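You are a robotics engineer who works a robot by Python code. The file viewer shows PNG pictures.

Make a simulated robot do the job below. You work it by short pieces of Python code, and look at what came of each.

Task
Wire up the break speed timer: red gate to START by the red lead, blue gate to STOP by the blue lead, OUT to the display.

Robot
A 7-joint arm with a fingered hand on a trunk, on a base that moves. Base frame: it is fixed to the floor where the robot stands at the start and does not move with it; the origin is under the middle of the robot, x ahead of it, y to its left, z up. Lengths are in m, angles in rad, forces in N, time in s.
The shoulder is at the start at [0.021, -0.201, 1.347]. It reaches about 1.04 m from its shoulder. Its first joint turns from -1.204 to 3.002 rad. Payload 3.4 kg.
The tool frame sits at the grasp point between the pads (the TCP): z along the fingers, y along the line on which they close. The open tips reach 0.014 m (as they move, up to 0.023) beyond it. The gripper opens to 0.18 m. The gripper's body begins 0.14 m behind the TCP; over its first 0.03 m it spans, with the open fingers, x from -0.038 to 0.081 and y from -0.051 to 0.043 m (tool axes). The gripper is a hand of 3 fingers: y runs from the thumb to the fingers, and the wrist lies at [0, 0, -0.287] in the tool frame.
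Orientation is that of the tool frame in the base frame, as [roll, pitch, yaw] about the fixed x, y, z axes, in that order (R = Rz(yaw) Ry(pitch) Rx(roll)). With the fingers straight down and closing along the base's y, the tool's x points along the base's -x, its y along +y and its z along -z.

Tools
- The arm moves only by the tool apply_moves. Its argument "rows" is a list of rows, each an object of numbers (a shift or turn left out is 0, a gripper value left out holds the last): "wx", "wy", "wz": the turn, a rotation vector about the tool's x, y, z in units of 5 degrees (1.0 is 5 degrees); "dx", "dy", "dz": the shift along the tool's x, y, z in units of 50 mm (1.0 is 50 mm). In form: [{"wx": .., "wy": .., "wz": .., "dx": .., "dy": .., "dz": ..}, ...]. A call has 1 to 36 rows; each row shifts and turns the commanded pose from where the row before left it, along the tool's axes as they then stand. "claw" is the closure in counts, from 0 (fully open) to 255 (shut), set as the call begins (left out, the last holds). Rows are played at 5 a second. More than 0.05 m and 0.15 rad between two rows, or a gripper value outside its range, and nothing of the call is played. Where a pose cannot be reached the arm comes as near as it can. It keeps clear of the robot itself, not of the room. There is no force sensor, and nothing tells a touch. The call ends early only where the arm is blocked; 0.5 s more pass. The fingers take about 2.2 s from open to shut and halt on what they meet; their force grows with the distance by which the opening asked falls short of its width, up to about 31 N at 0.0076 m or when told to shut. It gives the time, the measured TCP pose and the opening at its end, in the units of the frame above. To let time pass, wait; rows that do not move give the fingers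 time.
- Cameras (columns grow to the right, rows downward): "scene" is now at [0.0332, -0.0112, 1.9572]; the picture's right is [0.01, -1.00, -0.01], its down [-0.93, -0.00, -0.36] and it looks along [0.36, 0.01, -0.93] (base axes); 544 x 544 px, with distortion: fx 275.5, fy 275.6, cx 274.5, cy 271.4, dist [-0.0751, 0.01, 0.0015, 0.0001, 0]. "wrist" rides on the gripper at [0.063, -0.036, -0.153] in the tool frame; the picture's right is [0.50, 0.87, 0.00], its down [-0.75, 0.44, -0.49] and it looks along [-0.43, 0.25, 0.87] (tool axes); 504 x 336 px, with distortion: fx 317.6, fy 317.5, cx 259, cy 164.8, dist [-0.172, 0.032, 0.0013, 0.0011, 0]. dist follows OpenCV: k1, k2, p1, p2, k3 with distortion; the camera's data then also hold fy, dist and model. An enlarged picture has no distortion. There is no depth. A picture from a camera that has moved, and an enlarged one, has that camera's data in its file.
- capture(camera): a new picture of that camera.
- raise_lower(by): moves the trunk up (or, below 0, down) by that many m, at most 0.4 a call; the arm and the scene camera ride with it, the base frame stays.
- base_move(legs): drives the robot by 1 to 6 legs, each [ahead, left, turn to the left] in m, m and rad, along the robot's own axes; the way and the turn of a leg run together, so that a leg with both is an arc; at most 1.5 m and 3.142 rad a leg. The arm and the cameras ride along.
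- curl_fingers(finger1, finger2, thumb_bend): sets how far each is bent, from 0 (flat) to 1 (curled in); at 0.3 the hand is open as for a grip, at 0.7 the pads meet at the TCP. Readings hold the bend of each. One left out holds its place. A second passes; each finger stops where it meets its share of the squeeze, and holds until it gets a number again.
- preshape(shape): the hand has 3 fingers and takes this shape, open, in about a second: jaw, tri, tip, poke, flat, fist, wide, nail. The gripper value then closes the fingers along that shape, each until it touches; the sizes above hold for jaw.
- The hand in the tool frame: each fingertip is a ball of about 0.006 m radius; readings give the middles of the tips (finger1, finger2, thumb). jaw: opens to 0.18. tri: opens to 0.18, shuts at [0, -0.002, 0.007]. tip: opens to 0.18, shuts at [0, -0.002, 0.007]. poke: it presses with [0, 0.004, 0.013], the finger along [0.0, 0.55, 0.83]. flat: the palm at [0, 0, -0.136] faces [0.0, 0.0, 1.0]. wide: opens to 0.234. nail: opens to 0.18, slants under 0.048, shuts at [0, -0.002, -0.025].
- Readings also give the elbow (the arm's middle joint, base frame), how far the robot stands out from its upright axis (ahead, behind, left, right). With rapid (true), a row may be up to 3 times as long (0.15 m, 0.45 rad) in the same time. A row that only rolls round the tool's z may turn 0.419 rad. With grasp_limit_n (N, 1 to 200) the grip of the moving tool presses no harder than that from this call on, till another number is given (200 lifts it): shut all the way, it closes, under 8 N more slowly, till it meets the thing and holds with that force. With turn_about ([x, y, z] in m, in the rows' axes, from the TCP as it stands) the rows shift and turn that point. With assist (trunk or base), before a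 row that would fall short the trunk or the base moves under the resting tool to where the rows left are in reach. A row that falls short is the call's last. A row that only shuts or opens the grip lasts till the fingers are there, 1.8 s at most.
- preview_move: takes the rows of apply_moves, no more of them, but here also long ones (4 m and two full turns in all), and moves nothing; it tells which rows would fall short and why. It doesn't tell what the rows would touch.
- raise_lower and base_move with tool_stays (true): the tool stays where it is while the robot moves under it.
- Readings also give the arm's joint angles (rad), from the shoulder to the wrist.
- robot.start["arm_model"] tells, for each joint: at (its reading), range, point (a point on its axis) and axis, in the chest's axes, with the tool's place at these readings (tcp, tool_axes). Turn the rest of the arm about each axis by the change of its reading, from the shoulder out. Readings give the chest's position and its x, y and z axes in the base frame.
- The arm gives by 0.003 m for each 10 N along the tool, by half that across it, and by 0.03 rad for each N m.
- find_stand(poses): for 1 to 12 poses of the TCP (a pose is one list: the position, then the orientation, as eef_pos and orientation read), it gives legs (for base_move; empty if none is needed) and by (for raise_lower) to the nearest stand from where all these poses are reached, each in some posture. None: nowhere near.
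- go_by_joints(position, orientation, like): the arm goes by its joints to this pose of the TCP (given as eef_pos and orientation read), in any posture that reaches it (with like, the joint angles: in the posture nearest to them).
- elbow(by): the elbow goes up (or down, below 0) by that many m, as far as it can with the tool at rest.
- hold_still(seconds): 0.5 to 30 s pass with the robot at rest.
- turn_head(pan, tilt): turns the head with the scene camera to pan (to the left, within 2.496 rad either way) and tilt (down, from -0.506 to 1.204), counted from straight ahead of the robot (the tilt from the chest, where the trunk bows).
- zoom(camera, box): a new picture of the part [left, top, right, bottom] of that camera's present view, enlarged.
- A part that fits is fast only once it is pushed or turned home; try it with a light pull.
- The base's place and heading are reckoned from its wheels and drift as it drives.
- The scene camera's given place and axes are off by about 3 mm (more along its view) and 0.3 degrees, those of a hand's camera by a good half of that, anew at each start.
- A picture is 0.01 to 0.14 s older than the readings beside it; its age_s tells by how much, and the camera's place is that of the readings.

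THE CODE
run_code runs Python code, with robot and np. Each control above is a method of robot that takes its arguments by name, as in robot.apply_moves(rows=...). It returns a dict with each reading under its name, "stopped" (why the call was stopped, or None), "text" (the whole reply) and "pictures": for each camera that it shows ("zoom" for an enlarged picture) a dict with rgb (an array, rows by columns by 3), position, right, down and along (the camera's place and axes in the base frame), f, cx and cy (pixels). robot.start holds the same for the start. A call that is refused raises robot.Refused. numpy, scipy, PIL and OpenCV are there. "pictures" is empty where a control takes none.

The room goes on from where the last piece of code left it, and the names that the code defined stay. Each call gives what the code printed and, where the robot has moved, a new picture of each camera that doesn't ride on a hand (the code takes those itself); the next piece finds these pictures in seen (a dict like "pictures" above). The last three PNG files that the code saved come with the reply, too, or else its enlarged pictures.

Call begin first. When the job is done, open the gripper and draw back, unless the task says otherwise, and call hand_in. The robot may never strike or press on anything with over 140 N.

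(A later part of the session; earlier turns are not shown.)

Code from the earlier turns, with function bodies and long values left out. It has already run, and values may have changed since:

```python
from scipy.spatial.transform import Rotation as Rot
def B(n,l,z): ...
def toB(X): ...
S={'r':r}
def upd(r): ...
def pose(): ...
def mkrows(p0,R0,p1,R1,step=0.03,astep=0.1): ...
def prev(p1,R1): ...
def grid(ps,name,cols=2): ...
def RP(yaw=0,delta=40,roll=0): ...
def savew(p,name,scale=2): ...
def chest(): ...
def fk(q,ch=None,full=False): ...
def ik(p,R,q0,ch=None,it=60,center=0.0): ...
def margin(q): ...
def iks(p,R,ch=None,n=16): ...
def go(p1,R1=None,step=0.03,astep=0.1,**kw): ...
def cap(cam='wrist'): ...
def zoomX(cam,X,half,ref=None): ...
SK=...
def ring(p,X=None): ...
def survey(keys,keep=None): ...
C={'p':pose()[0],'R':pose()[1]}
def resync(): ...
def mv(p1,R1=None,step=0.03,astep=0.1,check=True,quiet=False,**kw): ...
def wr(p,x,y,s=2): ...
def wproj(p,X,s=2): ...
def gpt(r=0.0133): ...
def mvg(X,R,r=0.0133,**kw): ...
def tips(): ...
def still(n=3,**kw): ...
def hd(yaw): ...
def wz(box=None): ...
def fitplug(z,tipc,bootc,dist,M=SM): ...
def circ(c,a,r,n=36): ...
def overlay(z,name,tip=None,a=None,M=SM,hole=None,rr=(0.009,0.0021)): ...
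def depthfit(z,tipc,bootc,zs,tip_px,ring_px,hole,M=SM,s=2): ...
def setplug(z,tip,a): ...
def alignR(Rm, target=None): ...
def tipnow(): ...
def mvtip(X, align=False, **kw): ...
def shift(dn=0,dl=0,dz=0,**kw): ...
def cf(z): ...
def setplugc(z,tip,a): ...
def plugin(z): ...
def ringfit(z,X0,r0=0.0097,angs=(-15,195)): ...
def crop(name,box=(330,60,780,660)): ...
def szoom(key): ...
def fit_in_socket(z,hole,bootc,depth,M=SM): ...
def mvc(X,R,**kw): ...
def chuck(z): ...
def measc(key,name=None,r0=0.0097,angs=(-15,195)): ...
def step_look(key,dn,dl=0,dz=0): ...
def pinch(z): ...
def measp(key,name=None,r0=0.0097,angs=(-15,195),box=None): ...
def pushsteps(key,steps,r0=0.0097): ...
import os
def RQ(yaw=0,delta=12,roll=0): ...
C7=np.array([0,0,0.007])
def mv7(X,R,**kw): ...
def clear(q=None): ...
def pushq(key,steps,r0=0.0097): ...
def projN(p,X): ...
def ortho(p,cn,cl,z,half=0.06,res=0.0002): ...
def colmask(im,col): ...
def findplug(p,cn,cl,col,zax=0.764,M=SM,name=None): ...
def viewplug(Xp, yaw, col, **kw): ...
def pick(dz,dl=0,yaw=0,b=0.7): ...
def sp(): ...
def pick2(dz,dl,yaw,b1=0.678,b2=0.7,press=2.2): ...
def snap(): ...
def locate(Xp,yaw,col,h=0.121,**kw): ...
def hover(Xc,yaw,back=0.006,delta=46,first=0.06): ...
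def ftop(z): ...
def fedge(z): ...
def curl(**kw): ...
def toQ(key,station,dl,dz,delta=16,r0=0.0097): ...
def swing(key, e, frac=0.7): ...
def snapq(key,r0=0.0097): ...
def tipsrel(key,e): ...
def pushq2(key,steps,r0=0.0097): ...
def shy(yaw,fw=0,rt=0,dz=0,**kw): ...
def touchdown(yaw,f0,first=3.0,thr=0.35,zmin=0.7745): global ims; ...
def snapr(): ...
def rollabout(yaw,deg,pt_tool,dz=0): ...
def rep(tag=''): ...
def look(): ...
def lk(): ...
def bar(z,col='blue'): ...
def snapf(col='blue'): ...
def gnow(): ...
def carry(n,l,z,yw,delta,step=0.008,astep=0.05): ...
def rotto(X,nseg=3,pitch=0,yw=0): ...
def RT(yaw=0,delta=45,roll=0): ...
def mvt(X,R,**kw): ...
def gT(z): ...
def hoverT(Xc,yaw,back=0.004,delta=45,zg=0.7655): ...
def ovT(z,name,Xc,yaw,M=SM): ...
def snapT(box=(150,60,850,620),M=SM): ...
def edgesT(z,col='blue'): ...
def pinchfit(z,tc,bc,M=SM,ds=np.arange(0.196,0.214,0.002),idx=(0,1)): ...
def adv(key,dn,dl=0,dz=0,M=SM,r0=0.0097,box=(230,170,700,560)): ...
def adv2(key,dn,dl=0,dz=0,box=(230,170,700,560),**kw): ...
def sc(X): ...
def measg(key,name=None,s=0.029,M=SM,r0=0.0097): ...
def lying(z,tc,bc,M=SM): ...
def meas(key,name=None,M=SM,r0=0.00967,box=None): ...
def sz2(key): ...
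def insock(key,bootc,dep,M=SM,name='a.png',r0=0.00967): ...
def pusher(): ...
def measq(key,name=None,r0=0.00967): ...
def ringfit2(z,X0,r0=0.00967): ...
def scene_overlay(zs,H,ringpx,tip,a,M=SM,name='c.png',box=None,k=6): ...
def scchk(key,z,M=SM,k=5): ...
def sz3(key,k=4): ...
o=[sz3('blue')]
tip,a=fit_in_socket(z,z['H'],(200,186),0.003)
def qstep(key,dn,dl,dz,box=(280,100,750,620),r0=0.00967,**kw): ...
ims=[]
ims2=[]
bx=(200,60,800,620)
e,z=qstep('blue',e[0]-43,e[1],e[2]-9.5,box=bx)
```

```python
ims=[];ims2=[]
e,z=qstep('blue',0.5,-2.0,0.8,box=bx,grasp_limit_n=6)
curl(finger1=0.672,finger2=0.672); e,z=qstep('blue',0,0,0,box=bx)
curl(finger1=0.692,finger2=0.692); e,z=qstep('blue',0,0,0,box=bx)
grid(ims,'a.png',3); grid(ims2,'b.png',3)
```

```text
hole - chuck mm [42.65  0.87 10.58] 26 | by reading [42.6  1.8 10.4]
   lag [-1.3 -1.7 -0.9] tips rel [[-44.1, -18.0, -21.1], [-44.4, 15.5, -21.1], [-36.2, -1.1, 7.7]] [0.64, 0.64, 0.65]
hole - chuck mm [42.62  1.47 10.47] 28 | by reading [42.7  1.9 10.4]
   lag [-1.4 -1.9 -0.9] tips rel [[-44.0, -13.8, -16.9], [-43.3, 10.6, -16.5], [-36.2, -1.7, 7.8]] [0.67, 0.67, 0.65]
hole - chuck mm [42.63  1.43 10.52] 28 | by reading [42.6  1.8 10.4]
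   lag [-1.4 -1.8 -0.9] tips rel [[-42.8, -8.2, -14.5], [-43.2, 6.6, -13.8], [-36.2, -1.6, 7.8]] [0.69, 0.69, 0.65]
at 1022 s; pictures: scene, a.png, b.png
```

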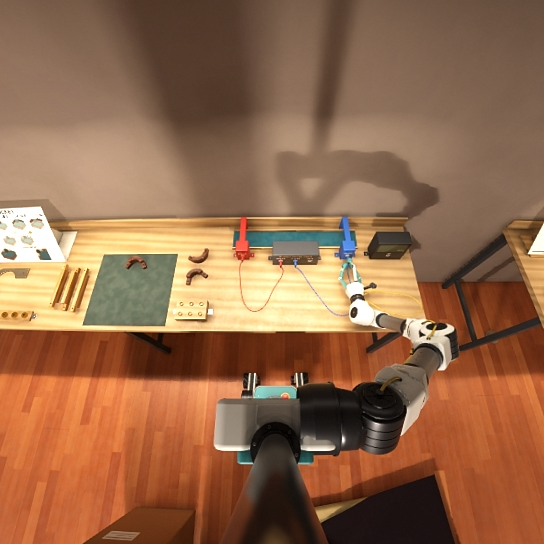

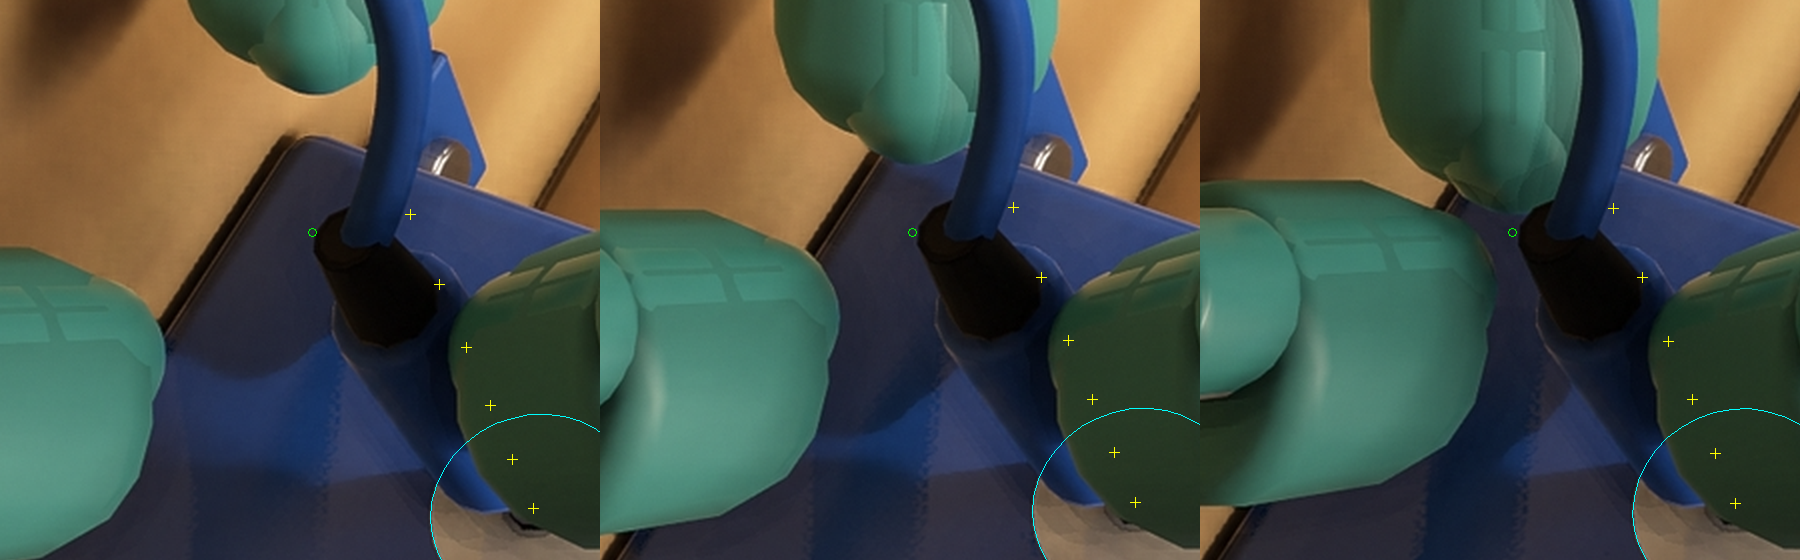

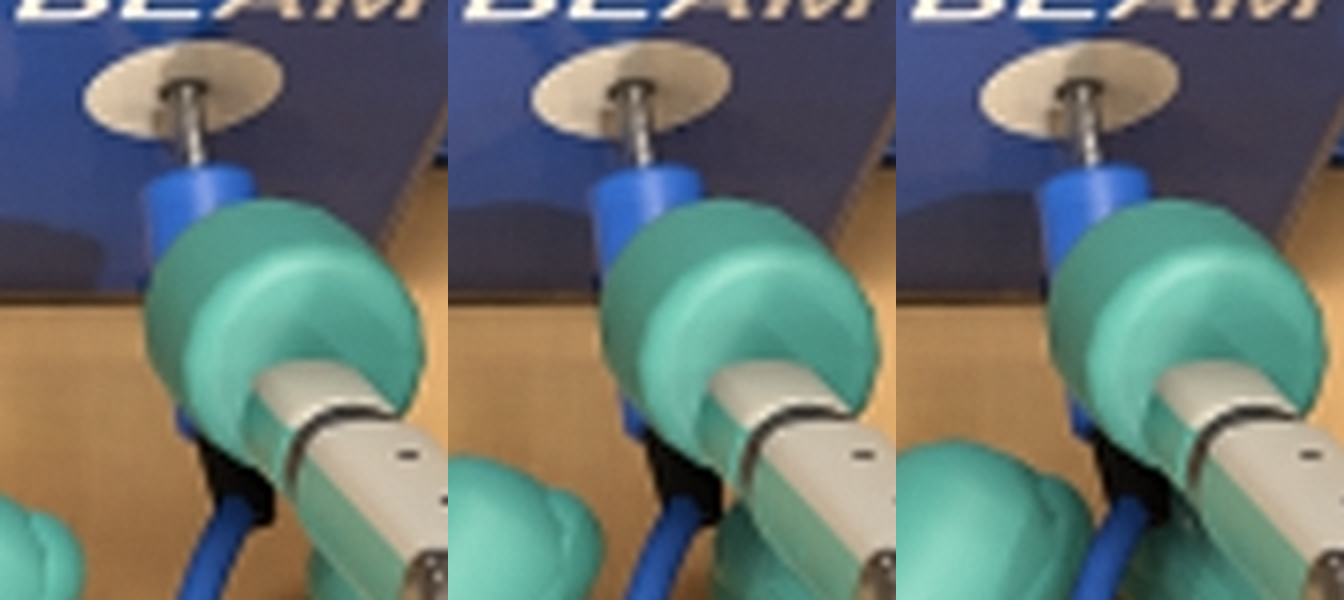

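```python
ims=[];ims2=[]
e,z=qstep('blue',0.5,0,4,box=bx,step=0.002)
e,z=qstep('blue',0.3,0.4*e[1],3,box=bx,step=0.0015)
e,z=qstep('blue',0,0.6*e[1],min(e[2]+0.2,3),box=bx,step=0.001)
grid(ims,'a.png',3); grid(ims2,'b.png',3)
```

```text
hole - chuck mm [42.51  1.26  6.71] 41 | by reading [41.6  0.7  7.4]
   lag [-0.9 -0.7 -1.9] tips rel [[-42.7, -8.1, -10.7], [-43.1, 6.7, -10.0], [-36.1, -1.5, 11.6]] [0.69, 0.69, 0.65]
hole - chuck mm [42.34  0.53  2.78] 41 | by reading [40.9  0.5  3.2]
   lag [-0.5 -1.  -0.7] tips rel [[-42.5, -7.3, -6.8], [-42.5, 7.7, -8.0], [-35.9, -0.7, 15.5]] [0.69, 0.69, 0.65]
hole - chuck mm [42.2 -0.  -0.2] 43 | by reading [41.4  0.7  0.7]
   lag [-1.  -1.5 -1.2] tips rel [[-44.1, -9.1, -5.3], [-42.3, 8.2, -5.0], [-35.8, -0.2, 18.5]] [0.68, 0.69, 0.65]
at 1025 s; pictures: scene, a.png, b.png
```

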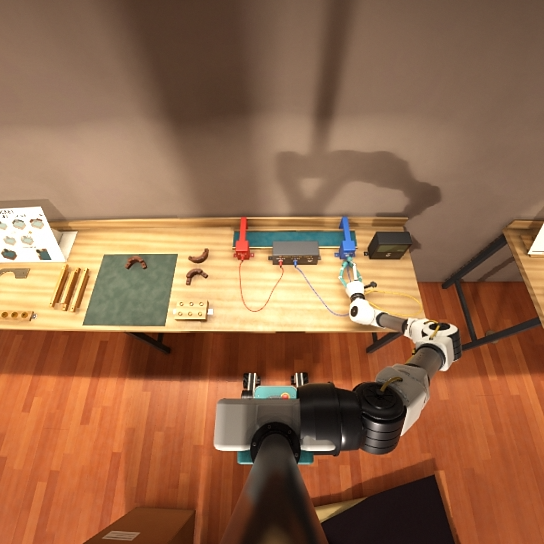

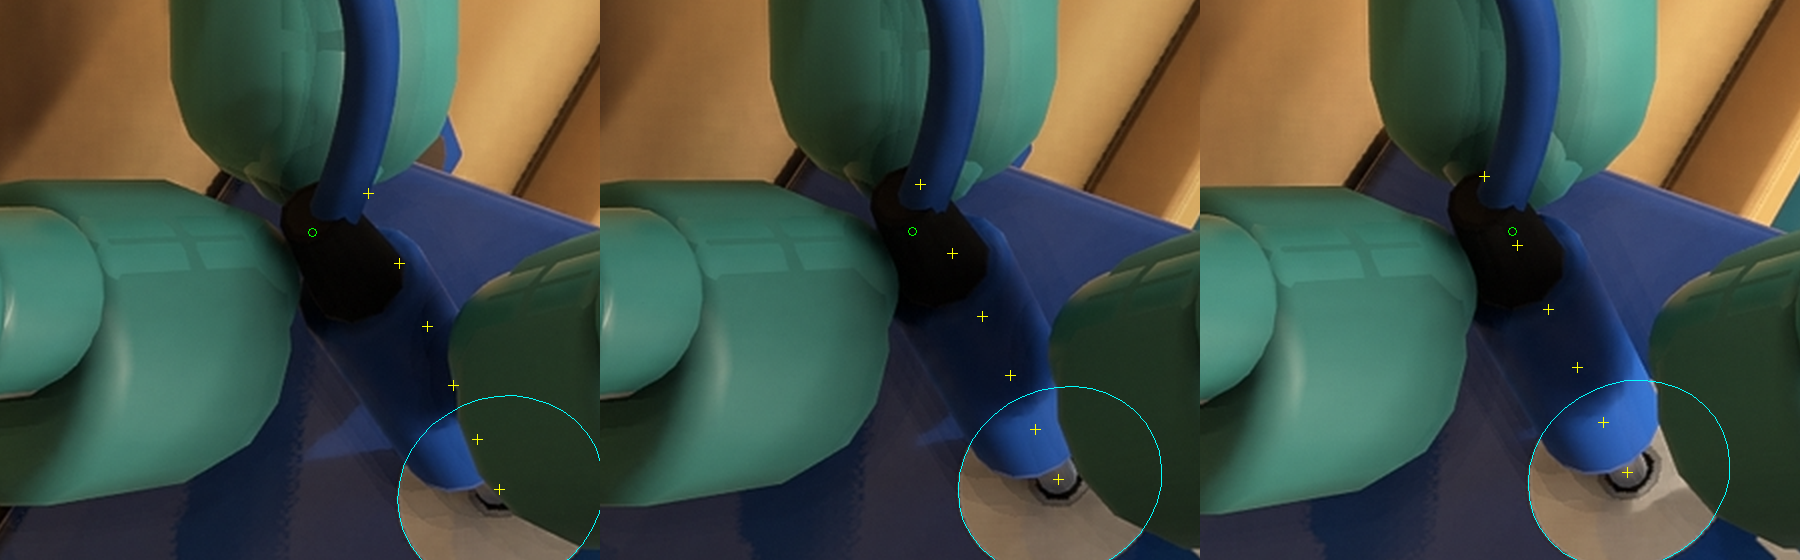

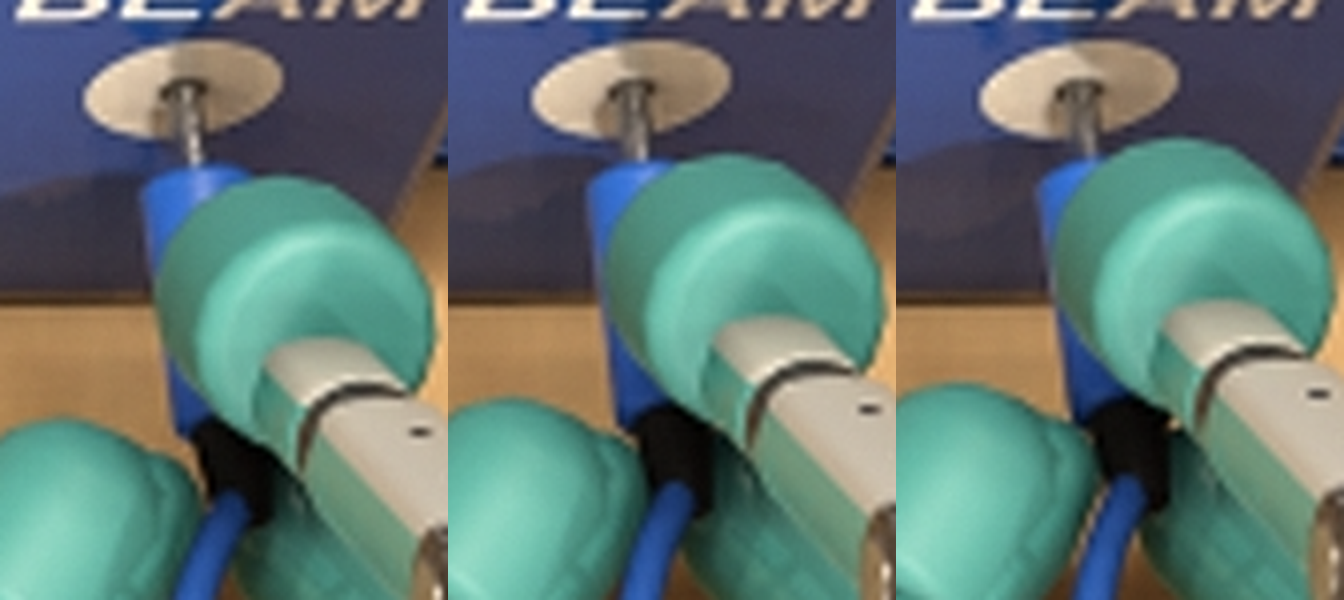

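```python
ims=[];ims2=[]
curl(thumb_bend=0.672); curl(thumb_bend=0.682); e,z=qstep('blue',0,0,0,box=bx)
e,z=qstep('blue',1.5,0,0.6,box=bx,grasp_limit_n=20)
e,z=qstep('blue',1.5,0,0,box=bx)
grid(ims,'a.png',3); grid(ims2,'b.png',3)
```

```text
hole - chuck mm [42.3  -0.08 -0.05] 48 | by reading [41.5  0.6  0.8]
   lag [-1.1 -1.4 -1.3] tips rel [[-43.3, -7.9, -4.1], [-42.7, 8.1, -4.0], [-38.8, 0.1, 9.0]] [0.69, 0.69, 0.68]
hole - chuck mm [40.11 -0.32 -0.06] 46 | by reading [40.1  0.9  0.5]
   lag [-1.2 -1.7 -1.6] tips rel [[-39.8, -7.6, -4.0], [-41.1, 8.1, -6.4], [-35.4, 0.6, 10.1]] [0.69, 0.68, 0.69]
hole - chuck mm [39.94 -0.26 -0.05] 48 | by reading [39.4  0.7  0.5]
   lag [-2.  -1.5 -1.6] tips rel [[-40.8, -6.7, -6.2], [-41.8, 8.7, -2.5], [-37.9, 0.3, 9.9]] [0.69, 0.69, 0.67]
at 1030 s; pictures: scene, a.png, b.png
```

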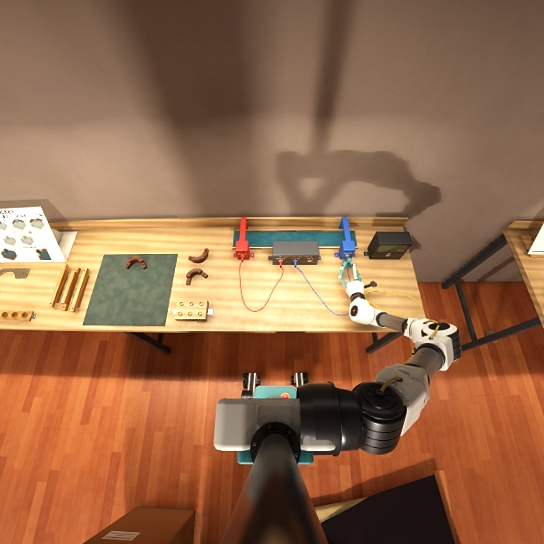

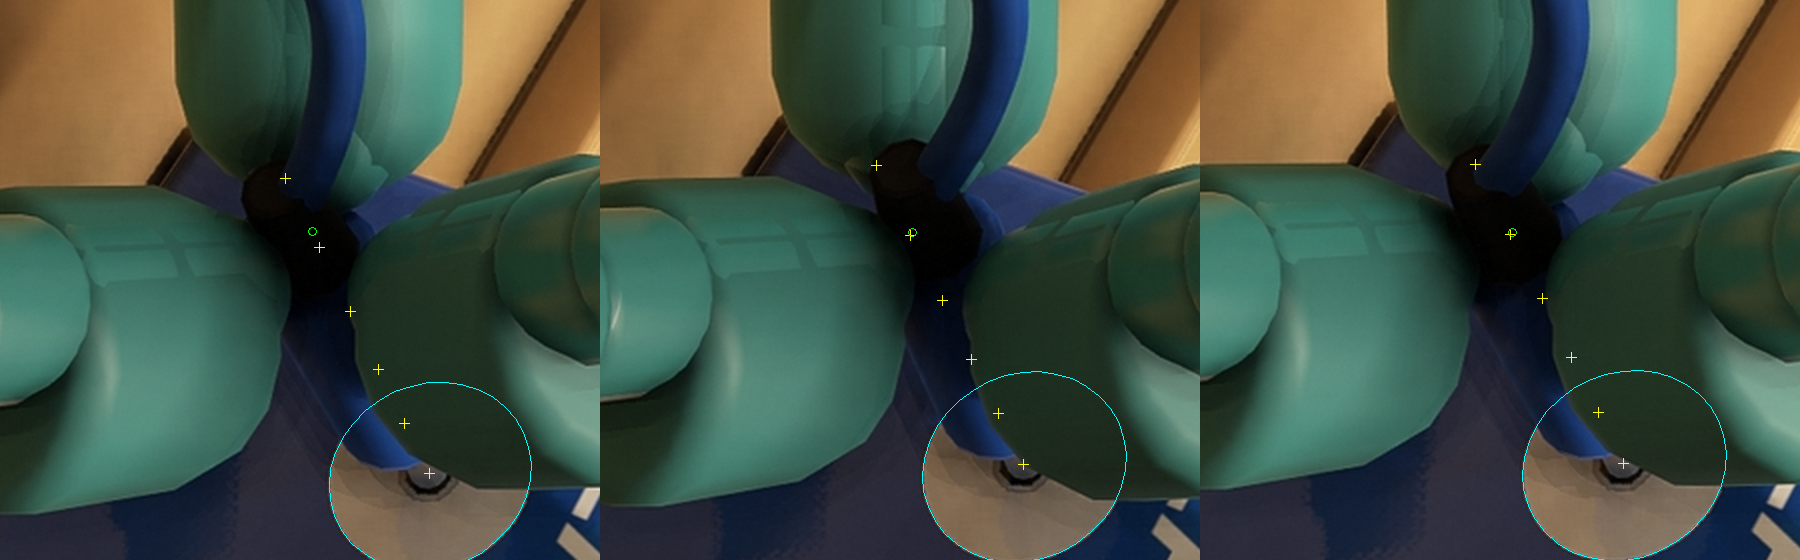

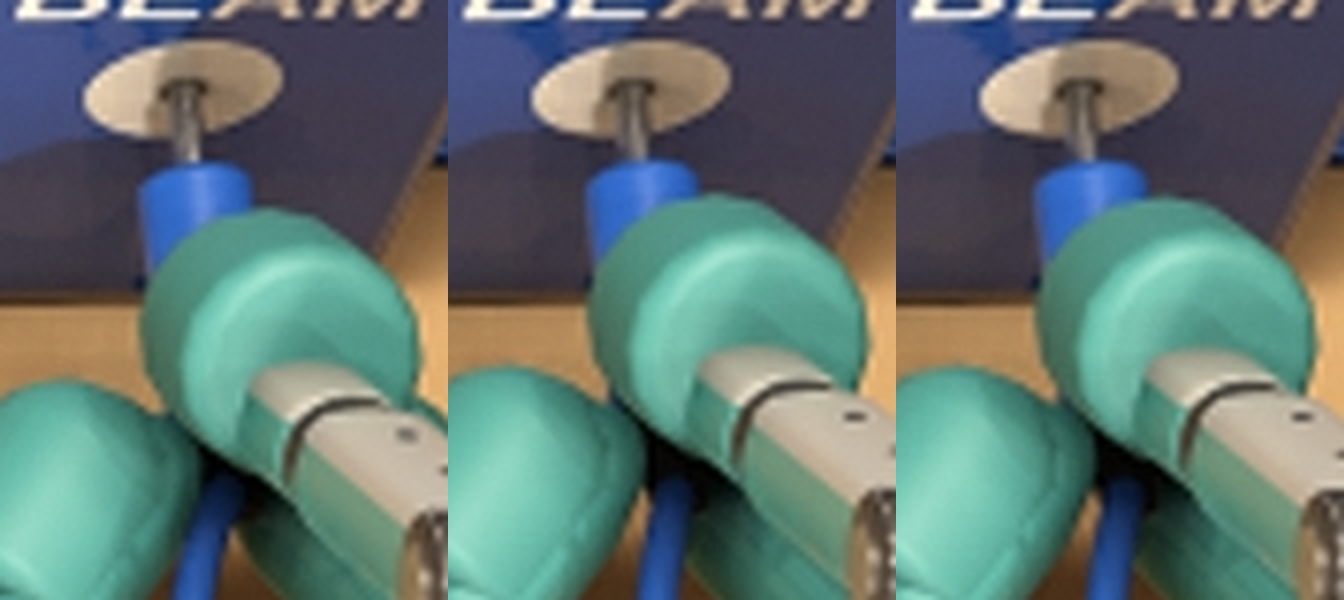

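```python
ims=[];ims2=[]
e,z=qstep('blue',1.5,-0.2,0,box=bx)
e,z=qstep('blue',1.5,-0.2,0,box=bx)
e,z=qstep('blue',1.5,-0.2,0,box=bx)
grid(ims,'a.png',3); grid(ims2,'b.png',3)
```

```text
hole - chuck mm [38.94  0.02  0.03] 48 | by reading [38.4  0.3  0.2]
   lag [-2.5 -0.9 -1.3] tips rel [[-39.8, -7.0, -6.2], [-40.8, 8.4, -2.6], [-36.9, -0.0, 9.8]] [0.69, 0.69, 0.67]
hole - chuck mm [37.19 -0.38  0.67] 46 | by reading [38.2 -0.7  1.2]
   lag [-3.8  0.3 -2.3] tips rel [[-38.6, -7.3, -7.6], [-39.0, 8.8, -3.2], [-35.2, 0.4, 9.2]] [0.69, 0.69, 0.67]
hole - chuck mm [36.9  -0.01  0.2 ] 45 | by reading [37.9 -0.6  1.1]
   lag [-5.   0.4 -2.2] tips rel [[-38.3, -7.7, -7.1], [-38.7, 8.4, -2.8], [-34.9, 0.0, 9.6]] [0.69, 0.69, 0.67]
at 1032 s; pictures: scene, a.png, b.png
```

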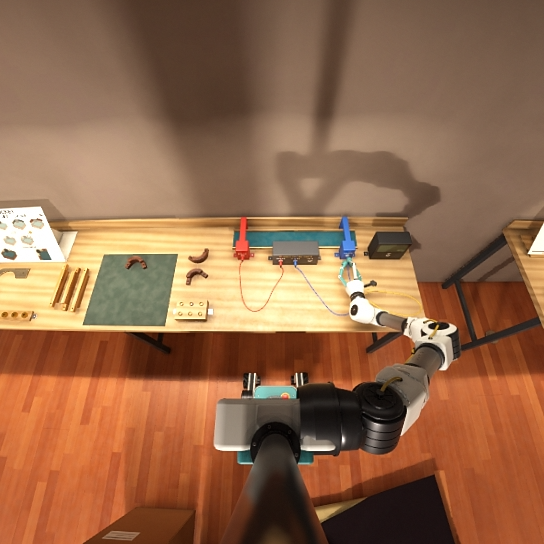

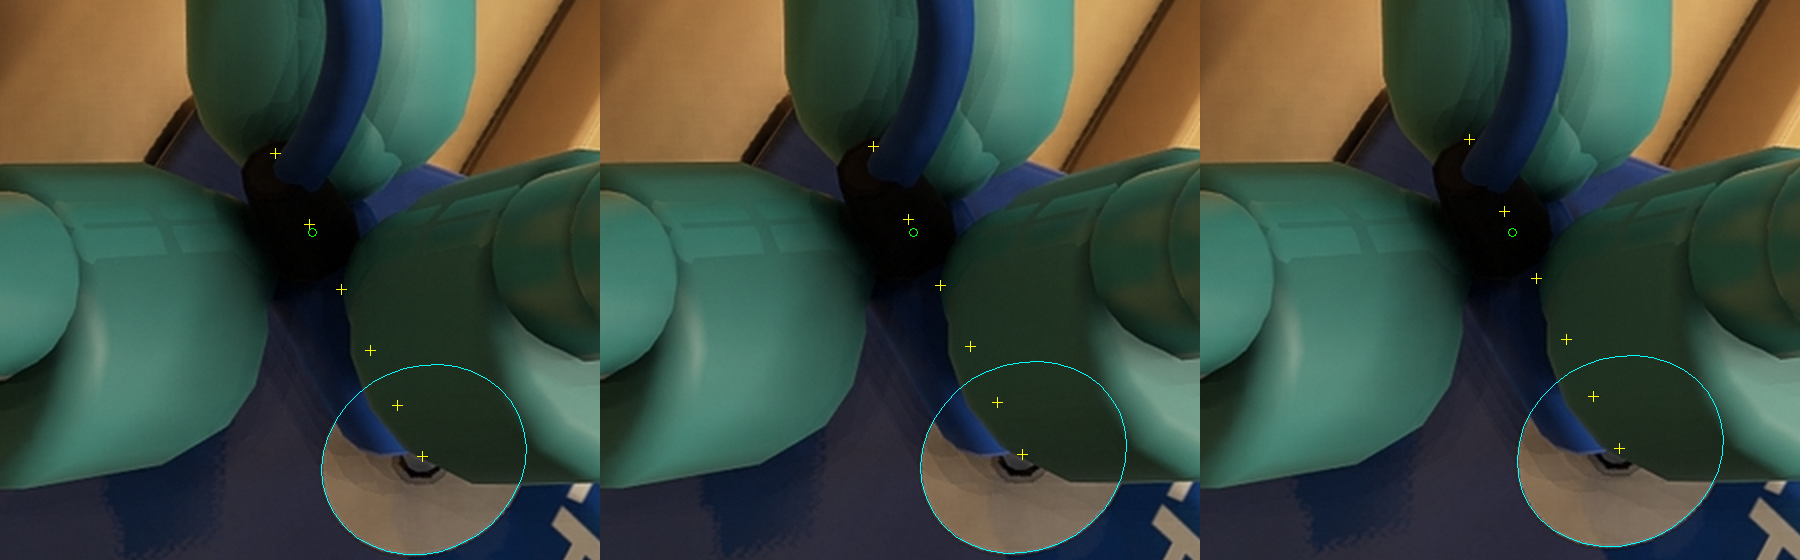

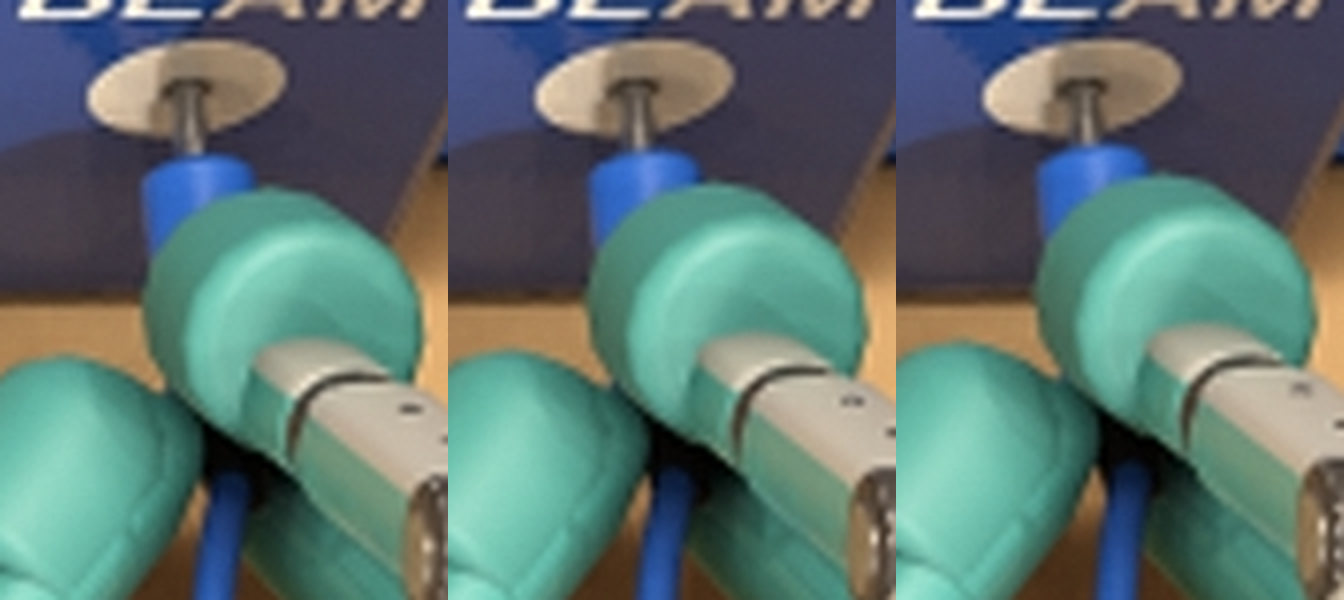

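```python
ims=[];ims2=[]
e,z=qstep('blue',1.5,0,0.7,box=bx)
e,z=qstep('blue',1.5,0,0.2,box=bx)
grid(ims,'a.png',2); grid(ims2,'b.png',2)
```

```text
hole - chuck mm [34.13  0.38  0.39] 42 | by reading [34.8 -0.8 -0.1]
   lag [-3.4  0.7 -1.7] tips rel [[-35.5, -8.1, -7.3], [-36.0, 8.0, -3.0], [-32.1, -0.4, 9.5]] [0.69, 0.69, 0.67]
hole - chuck mm [33.95  0.33  0.18] 41 | by reading [34.6 -0.8 -0.1]
   lag [-4.7  0.6 -1.9] tips rel [[-35.4, -8.0, -7.1], [-35.8, 8.1, -2.8], [-31.9, -0.3, 9.7]] [0.69, 0.69, 0.67]
at 1033 s; pictures: scene, a.png, b.png
```

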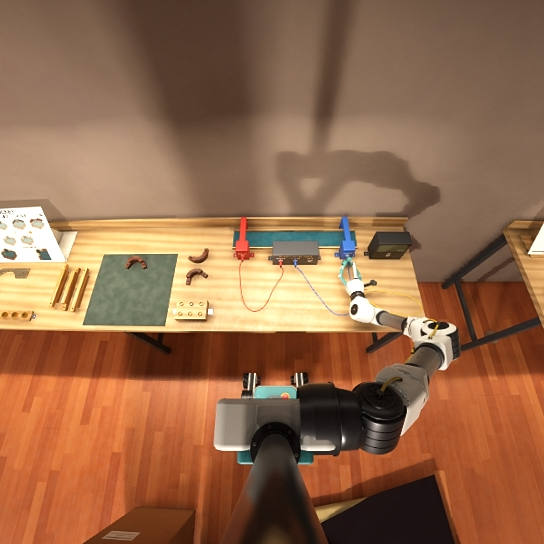

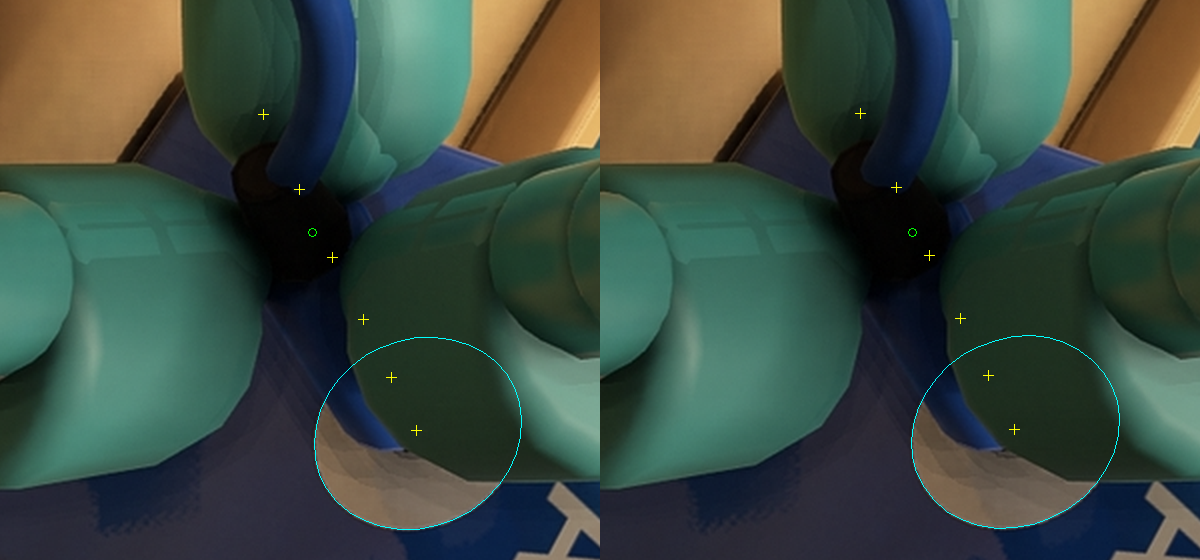

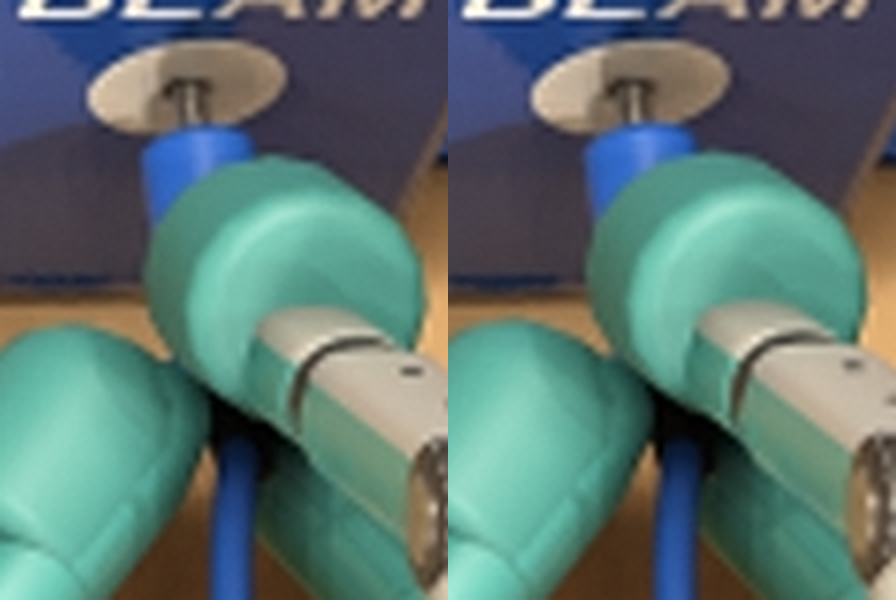

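```python
ims=[];ims2=[]
e,z=qstep('blue',1.5,0,0.9,box=bx)
e,z=qstep('blue',1.5,-0.1,0.3,box=bx)
grid(ims,'a.png',2); grid(ims2,'b.png',2)
```

```text
hole - chuck mm [30.32  0.77 -1.88] 19 | by reading [29.4 -0.8 -0.1]
   lag [-0.9  0.7 -2.8] tips rel [[-28.6, -11.4, 3.0], [-29.6, 5.5, -5.5], [-24.5, -1.1, 14.5]] [0.69, 0.68, 0.69]
hole - chuck mm [29.35  0.25 -3.2 ] 37 | by reading [27.6 -0.7 -0.6]
   lag [-0.7  0.6 -2.6] tips rel [[-32.4, -7.8, -7.6], [-28.9, 6.7, 5.9], [-27.3, -0.1, 13.6]] [0.68, 0.7, 0.68]
at 1034 s; pictures: scene, a.png, b.png
```

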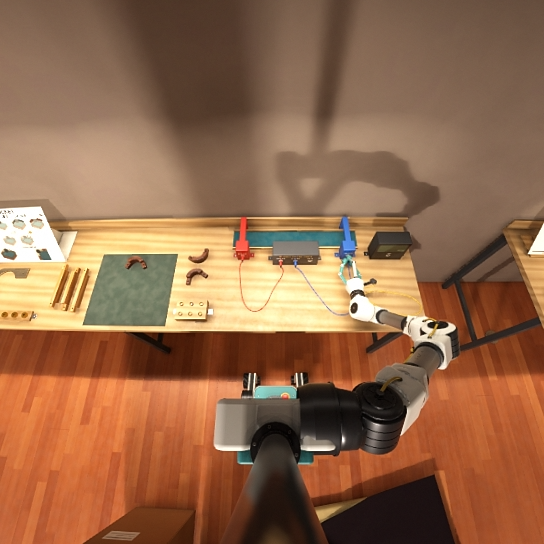

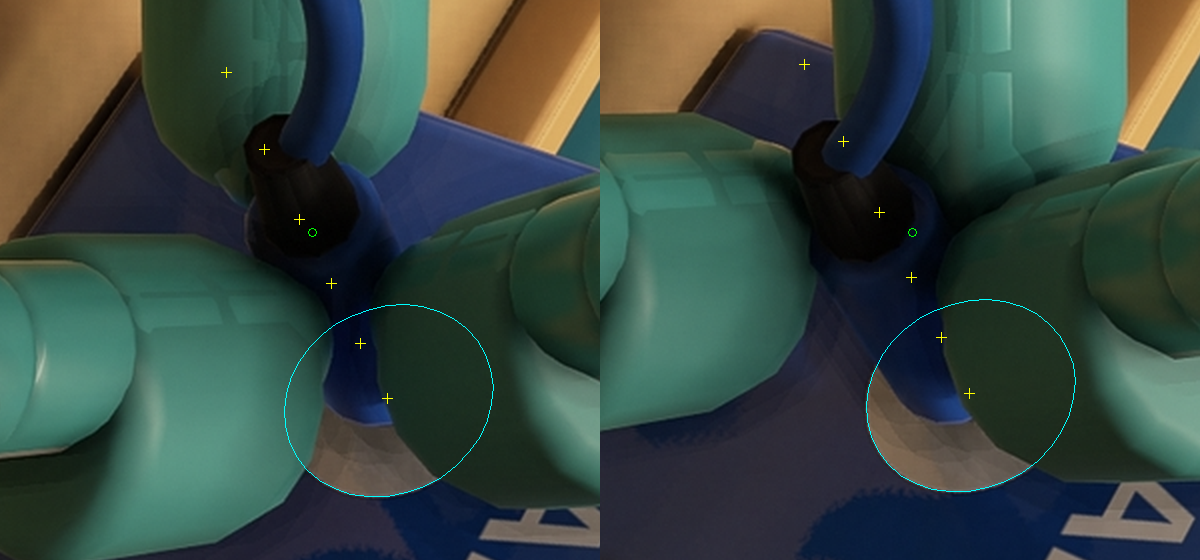

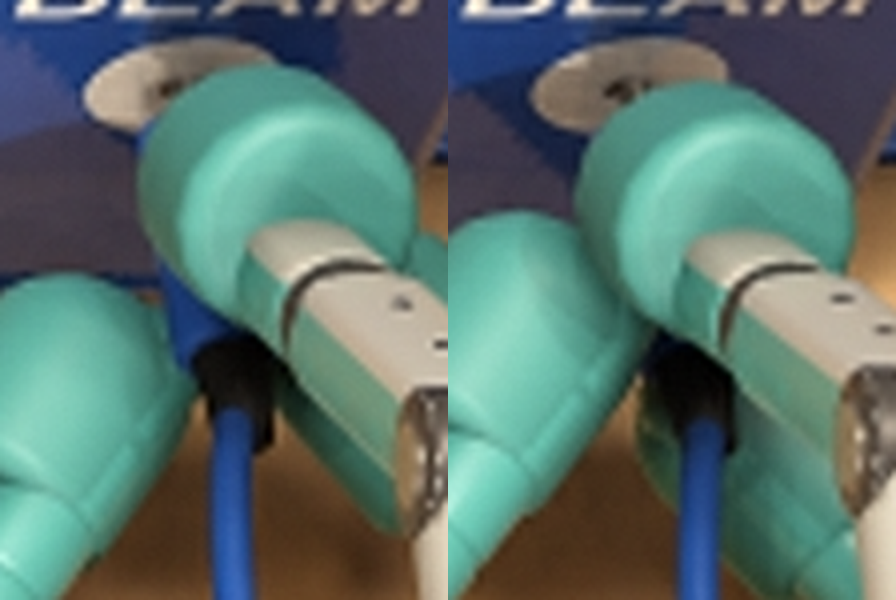

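```python
ims=[];ims2=[]
curl(finger1=0.642,finger2=0.642,thumb_bend=0.642); e,z=qstep('blue',0,0,0,box=bx)
e,z=qstep('blue',-10,0,0,box=bx)
e,z=qstep('blue',-4,0,18,box=bx)
e,z=qstep('blue',-10,0,20,box=bx,step=0.008)
grid(ims,'a.png',2); grid(ims2,'b.png',4)
```

```text
hole - chuck mm [27.77  1.11 -2.39] 51 | by reading [28.3 -1.2 -1. ]
   lag [-1.4  1.2 -2.2] tips rel [[-30.8, -17.1, -6.8], [-31.0, 16.7, -6.0], [-21.0, -0.4, 21.9]] [0.64, 0.64, 0.64]
hole - chuck mm [39.95  0.7  -3.78] 41 | by reading [37.  -1.  -2.4]
   lag [-0.1  0.9 -0.8] tips rel [[-43.0, -16.7, -5.4], [-42.9, 16.3, -5.8], [-33.2, 0.0, 23.3]] [0.64, 0.64, 0.64]
hole - chuck mm [ 42.98   0.29 -19.99] 61 | by reading [ 42.4  -0.6 -18.2]
   lag [-1.5  0.5 -3. ] tips rel [[-46.0, -16.3, 10.8], [-45.9, 16.7, 10.4], [-36.2, 0.4, 39.5]] [0.64, 0.64, 0.64]
hole - chuck mm [ 51.95   0.57 -40.01] 36 | by reading [ 51.9   0.6 -38.4]
   lag [-1.  -0.7 -2.8] tips rel [[-55.0, -16.6, 30.8], [-54.9, 16.4, 30.4], [-45.2, 0.1, 59.5]] [0.64, 0.64, 0.64]
at 1039 s; pictures: scene, a.png, b.png
```

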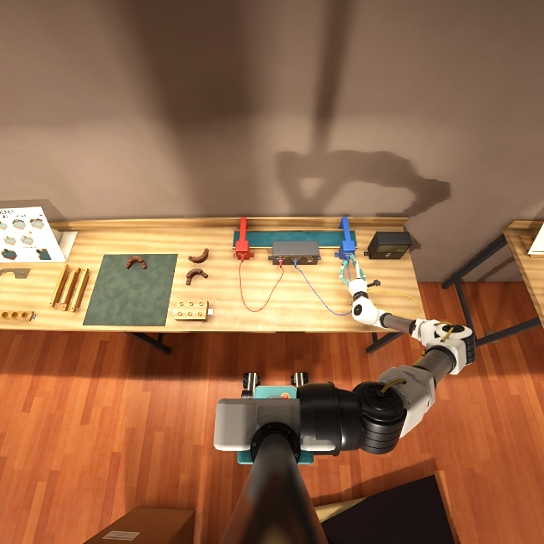

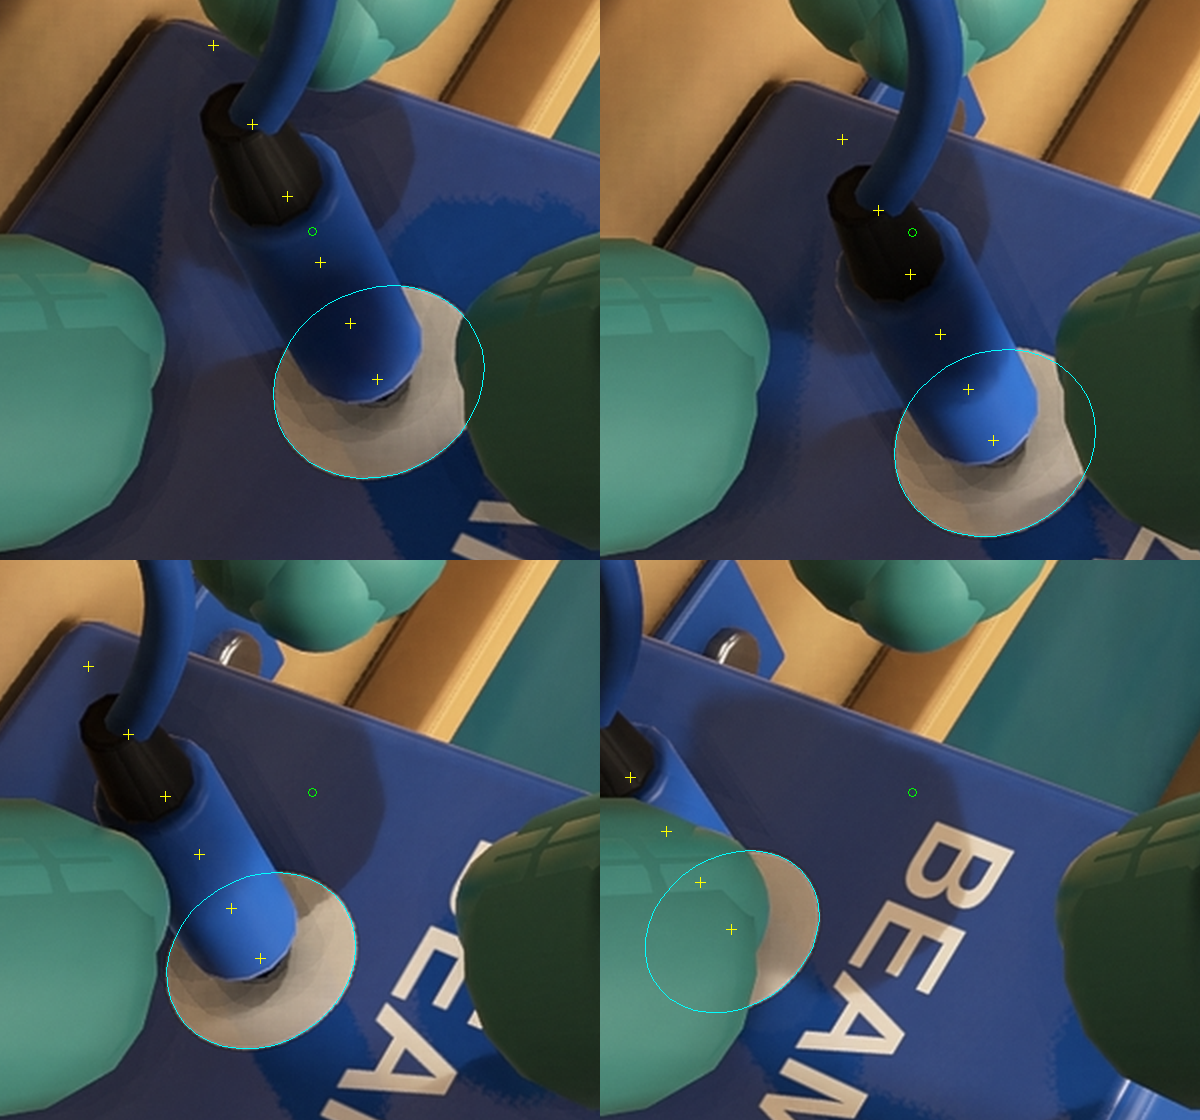

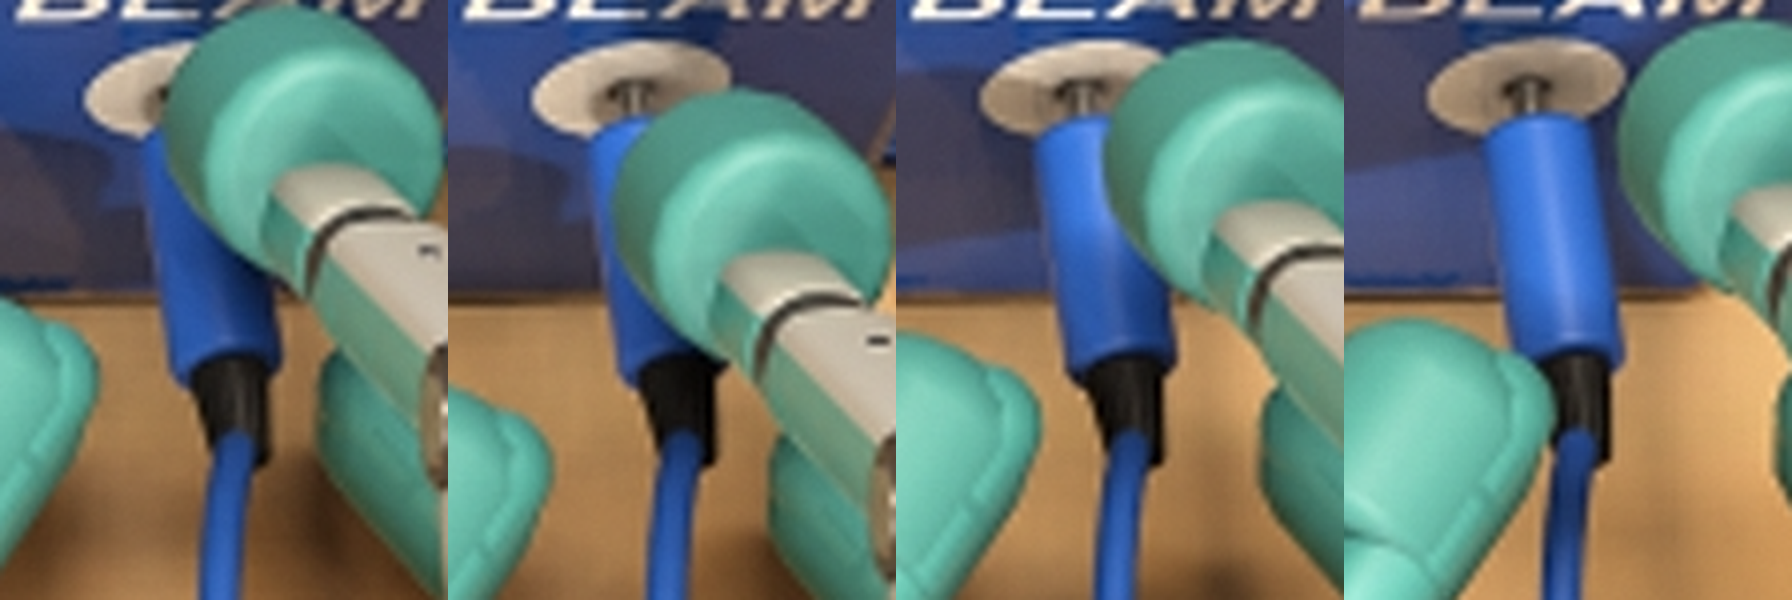

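```python
still(1,grasp_limit_n=200); pusher()
ims=[];ims2=[]
e,z=qstep('blue',-8,0,0,box=bx)
e,z=qstep('blue',e[0]-60,e[1],-20,box=bx)
e,z=qstep('blue',e[0]-59,e[1],-11,box=bx)
t=tipsrel('blue',e)[2]
e,z=qstep('blue',e[0]-56,-0.3-t[1],0.5-t[2],box=bx)
grid(ims,'a.png',2); grid(ims2,'b.png',4); print(clear())
```

```text
.70 fingers [0.7, 0.7, 0.7] [[0.0064, 0.0035, 0.0071], [-0.0056, 0.0038, 0.0068], [0.0006, -0.0074, 0.0079]] sp 12.4 w 0.0001
.74 fingers [0.71, 0.71, 0.72] [[0.005, 0.0035, 0.0034], [-0.0041, 0.003, 0.0038], [0.0005, -0.0043, 0.0061]] sp 9.4 w 0.0001
.80 fingers [0.7, 0.7, 0.74] [[0.0052, 0.0066, 0.0054], [-0.0055, 0.0073, 0.0055], [-0.0003, 0.0013, 0.0034]] sp 7.9 w 0.0001
 fingers [0.7, 0.7, 0.74] [[0.0052, 0.0066, 0.0054], [-0.0055, 0.0073, 0.0055], [-0.0003, 0.0013, 0.0034]] sp 7.9 w 0.0001
hole - chuck mm [ 60.45   0.59 -40.44] 37 | by reading [ 59.    0.4 -38.7]
   lag [-0.  -0.4 -2.5] tips rel [[-63.9, -5.8, 34.6], [-64.0, 4.9, 33.9], [-64.3, -0.3, 40.3]] [0.7, 0.7, 0.74]
hole - chuck mm [ 60.92   0.13 -21.4 ] 60 | by reading [ 59.   -0.4 -20.3]
   lag [-0.5 -0.3 -0.9] tips rel [[-64.4, -5.3, 15.6], [-64.5, 5.4, 14.9], [-64.7, 0.2, 21.2]] [0.7, 0.7, 0.74]
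hole - chuck mm [ 59.02   0.45 -10.31] 50 | by reading [57.2 -1.8 -9.3]
   lag [-0.7  1.  -0.9] tips rel [[-62.5, -5.6, 4.5], [-62.6, 5.1, 3.8], [-62.8, -0.1, 10.1]] [0.7, 0.7, 0.74]
hole - chuck mm [55.29  0.05 -0.25] 47 | by reading [54.9 -1.  -0.7]
   lag [-1.3  0.4  0.1] tips rel [[-58.8, -5.3, -5.6], [-60.3, 4.7, -6.2], [-59.1, 0.3, 0.1]] [0.7, 0.7, 0.74]
{'block': array([ 0.364, -0.407,  0.868]), 'ax6': array([0.13, 0.9 , 0.41]), 'wrist': array([ 0.372, -0.348,  0.894]), 'fore': array([ 0.258, -0.484,  1.071]), 'elbow': array([ 0.198, -0.491,  1.172])}
at 1051 s; pictures: scene, a.png, b.png
```

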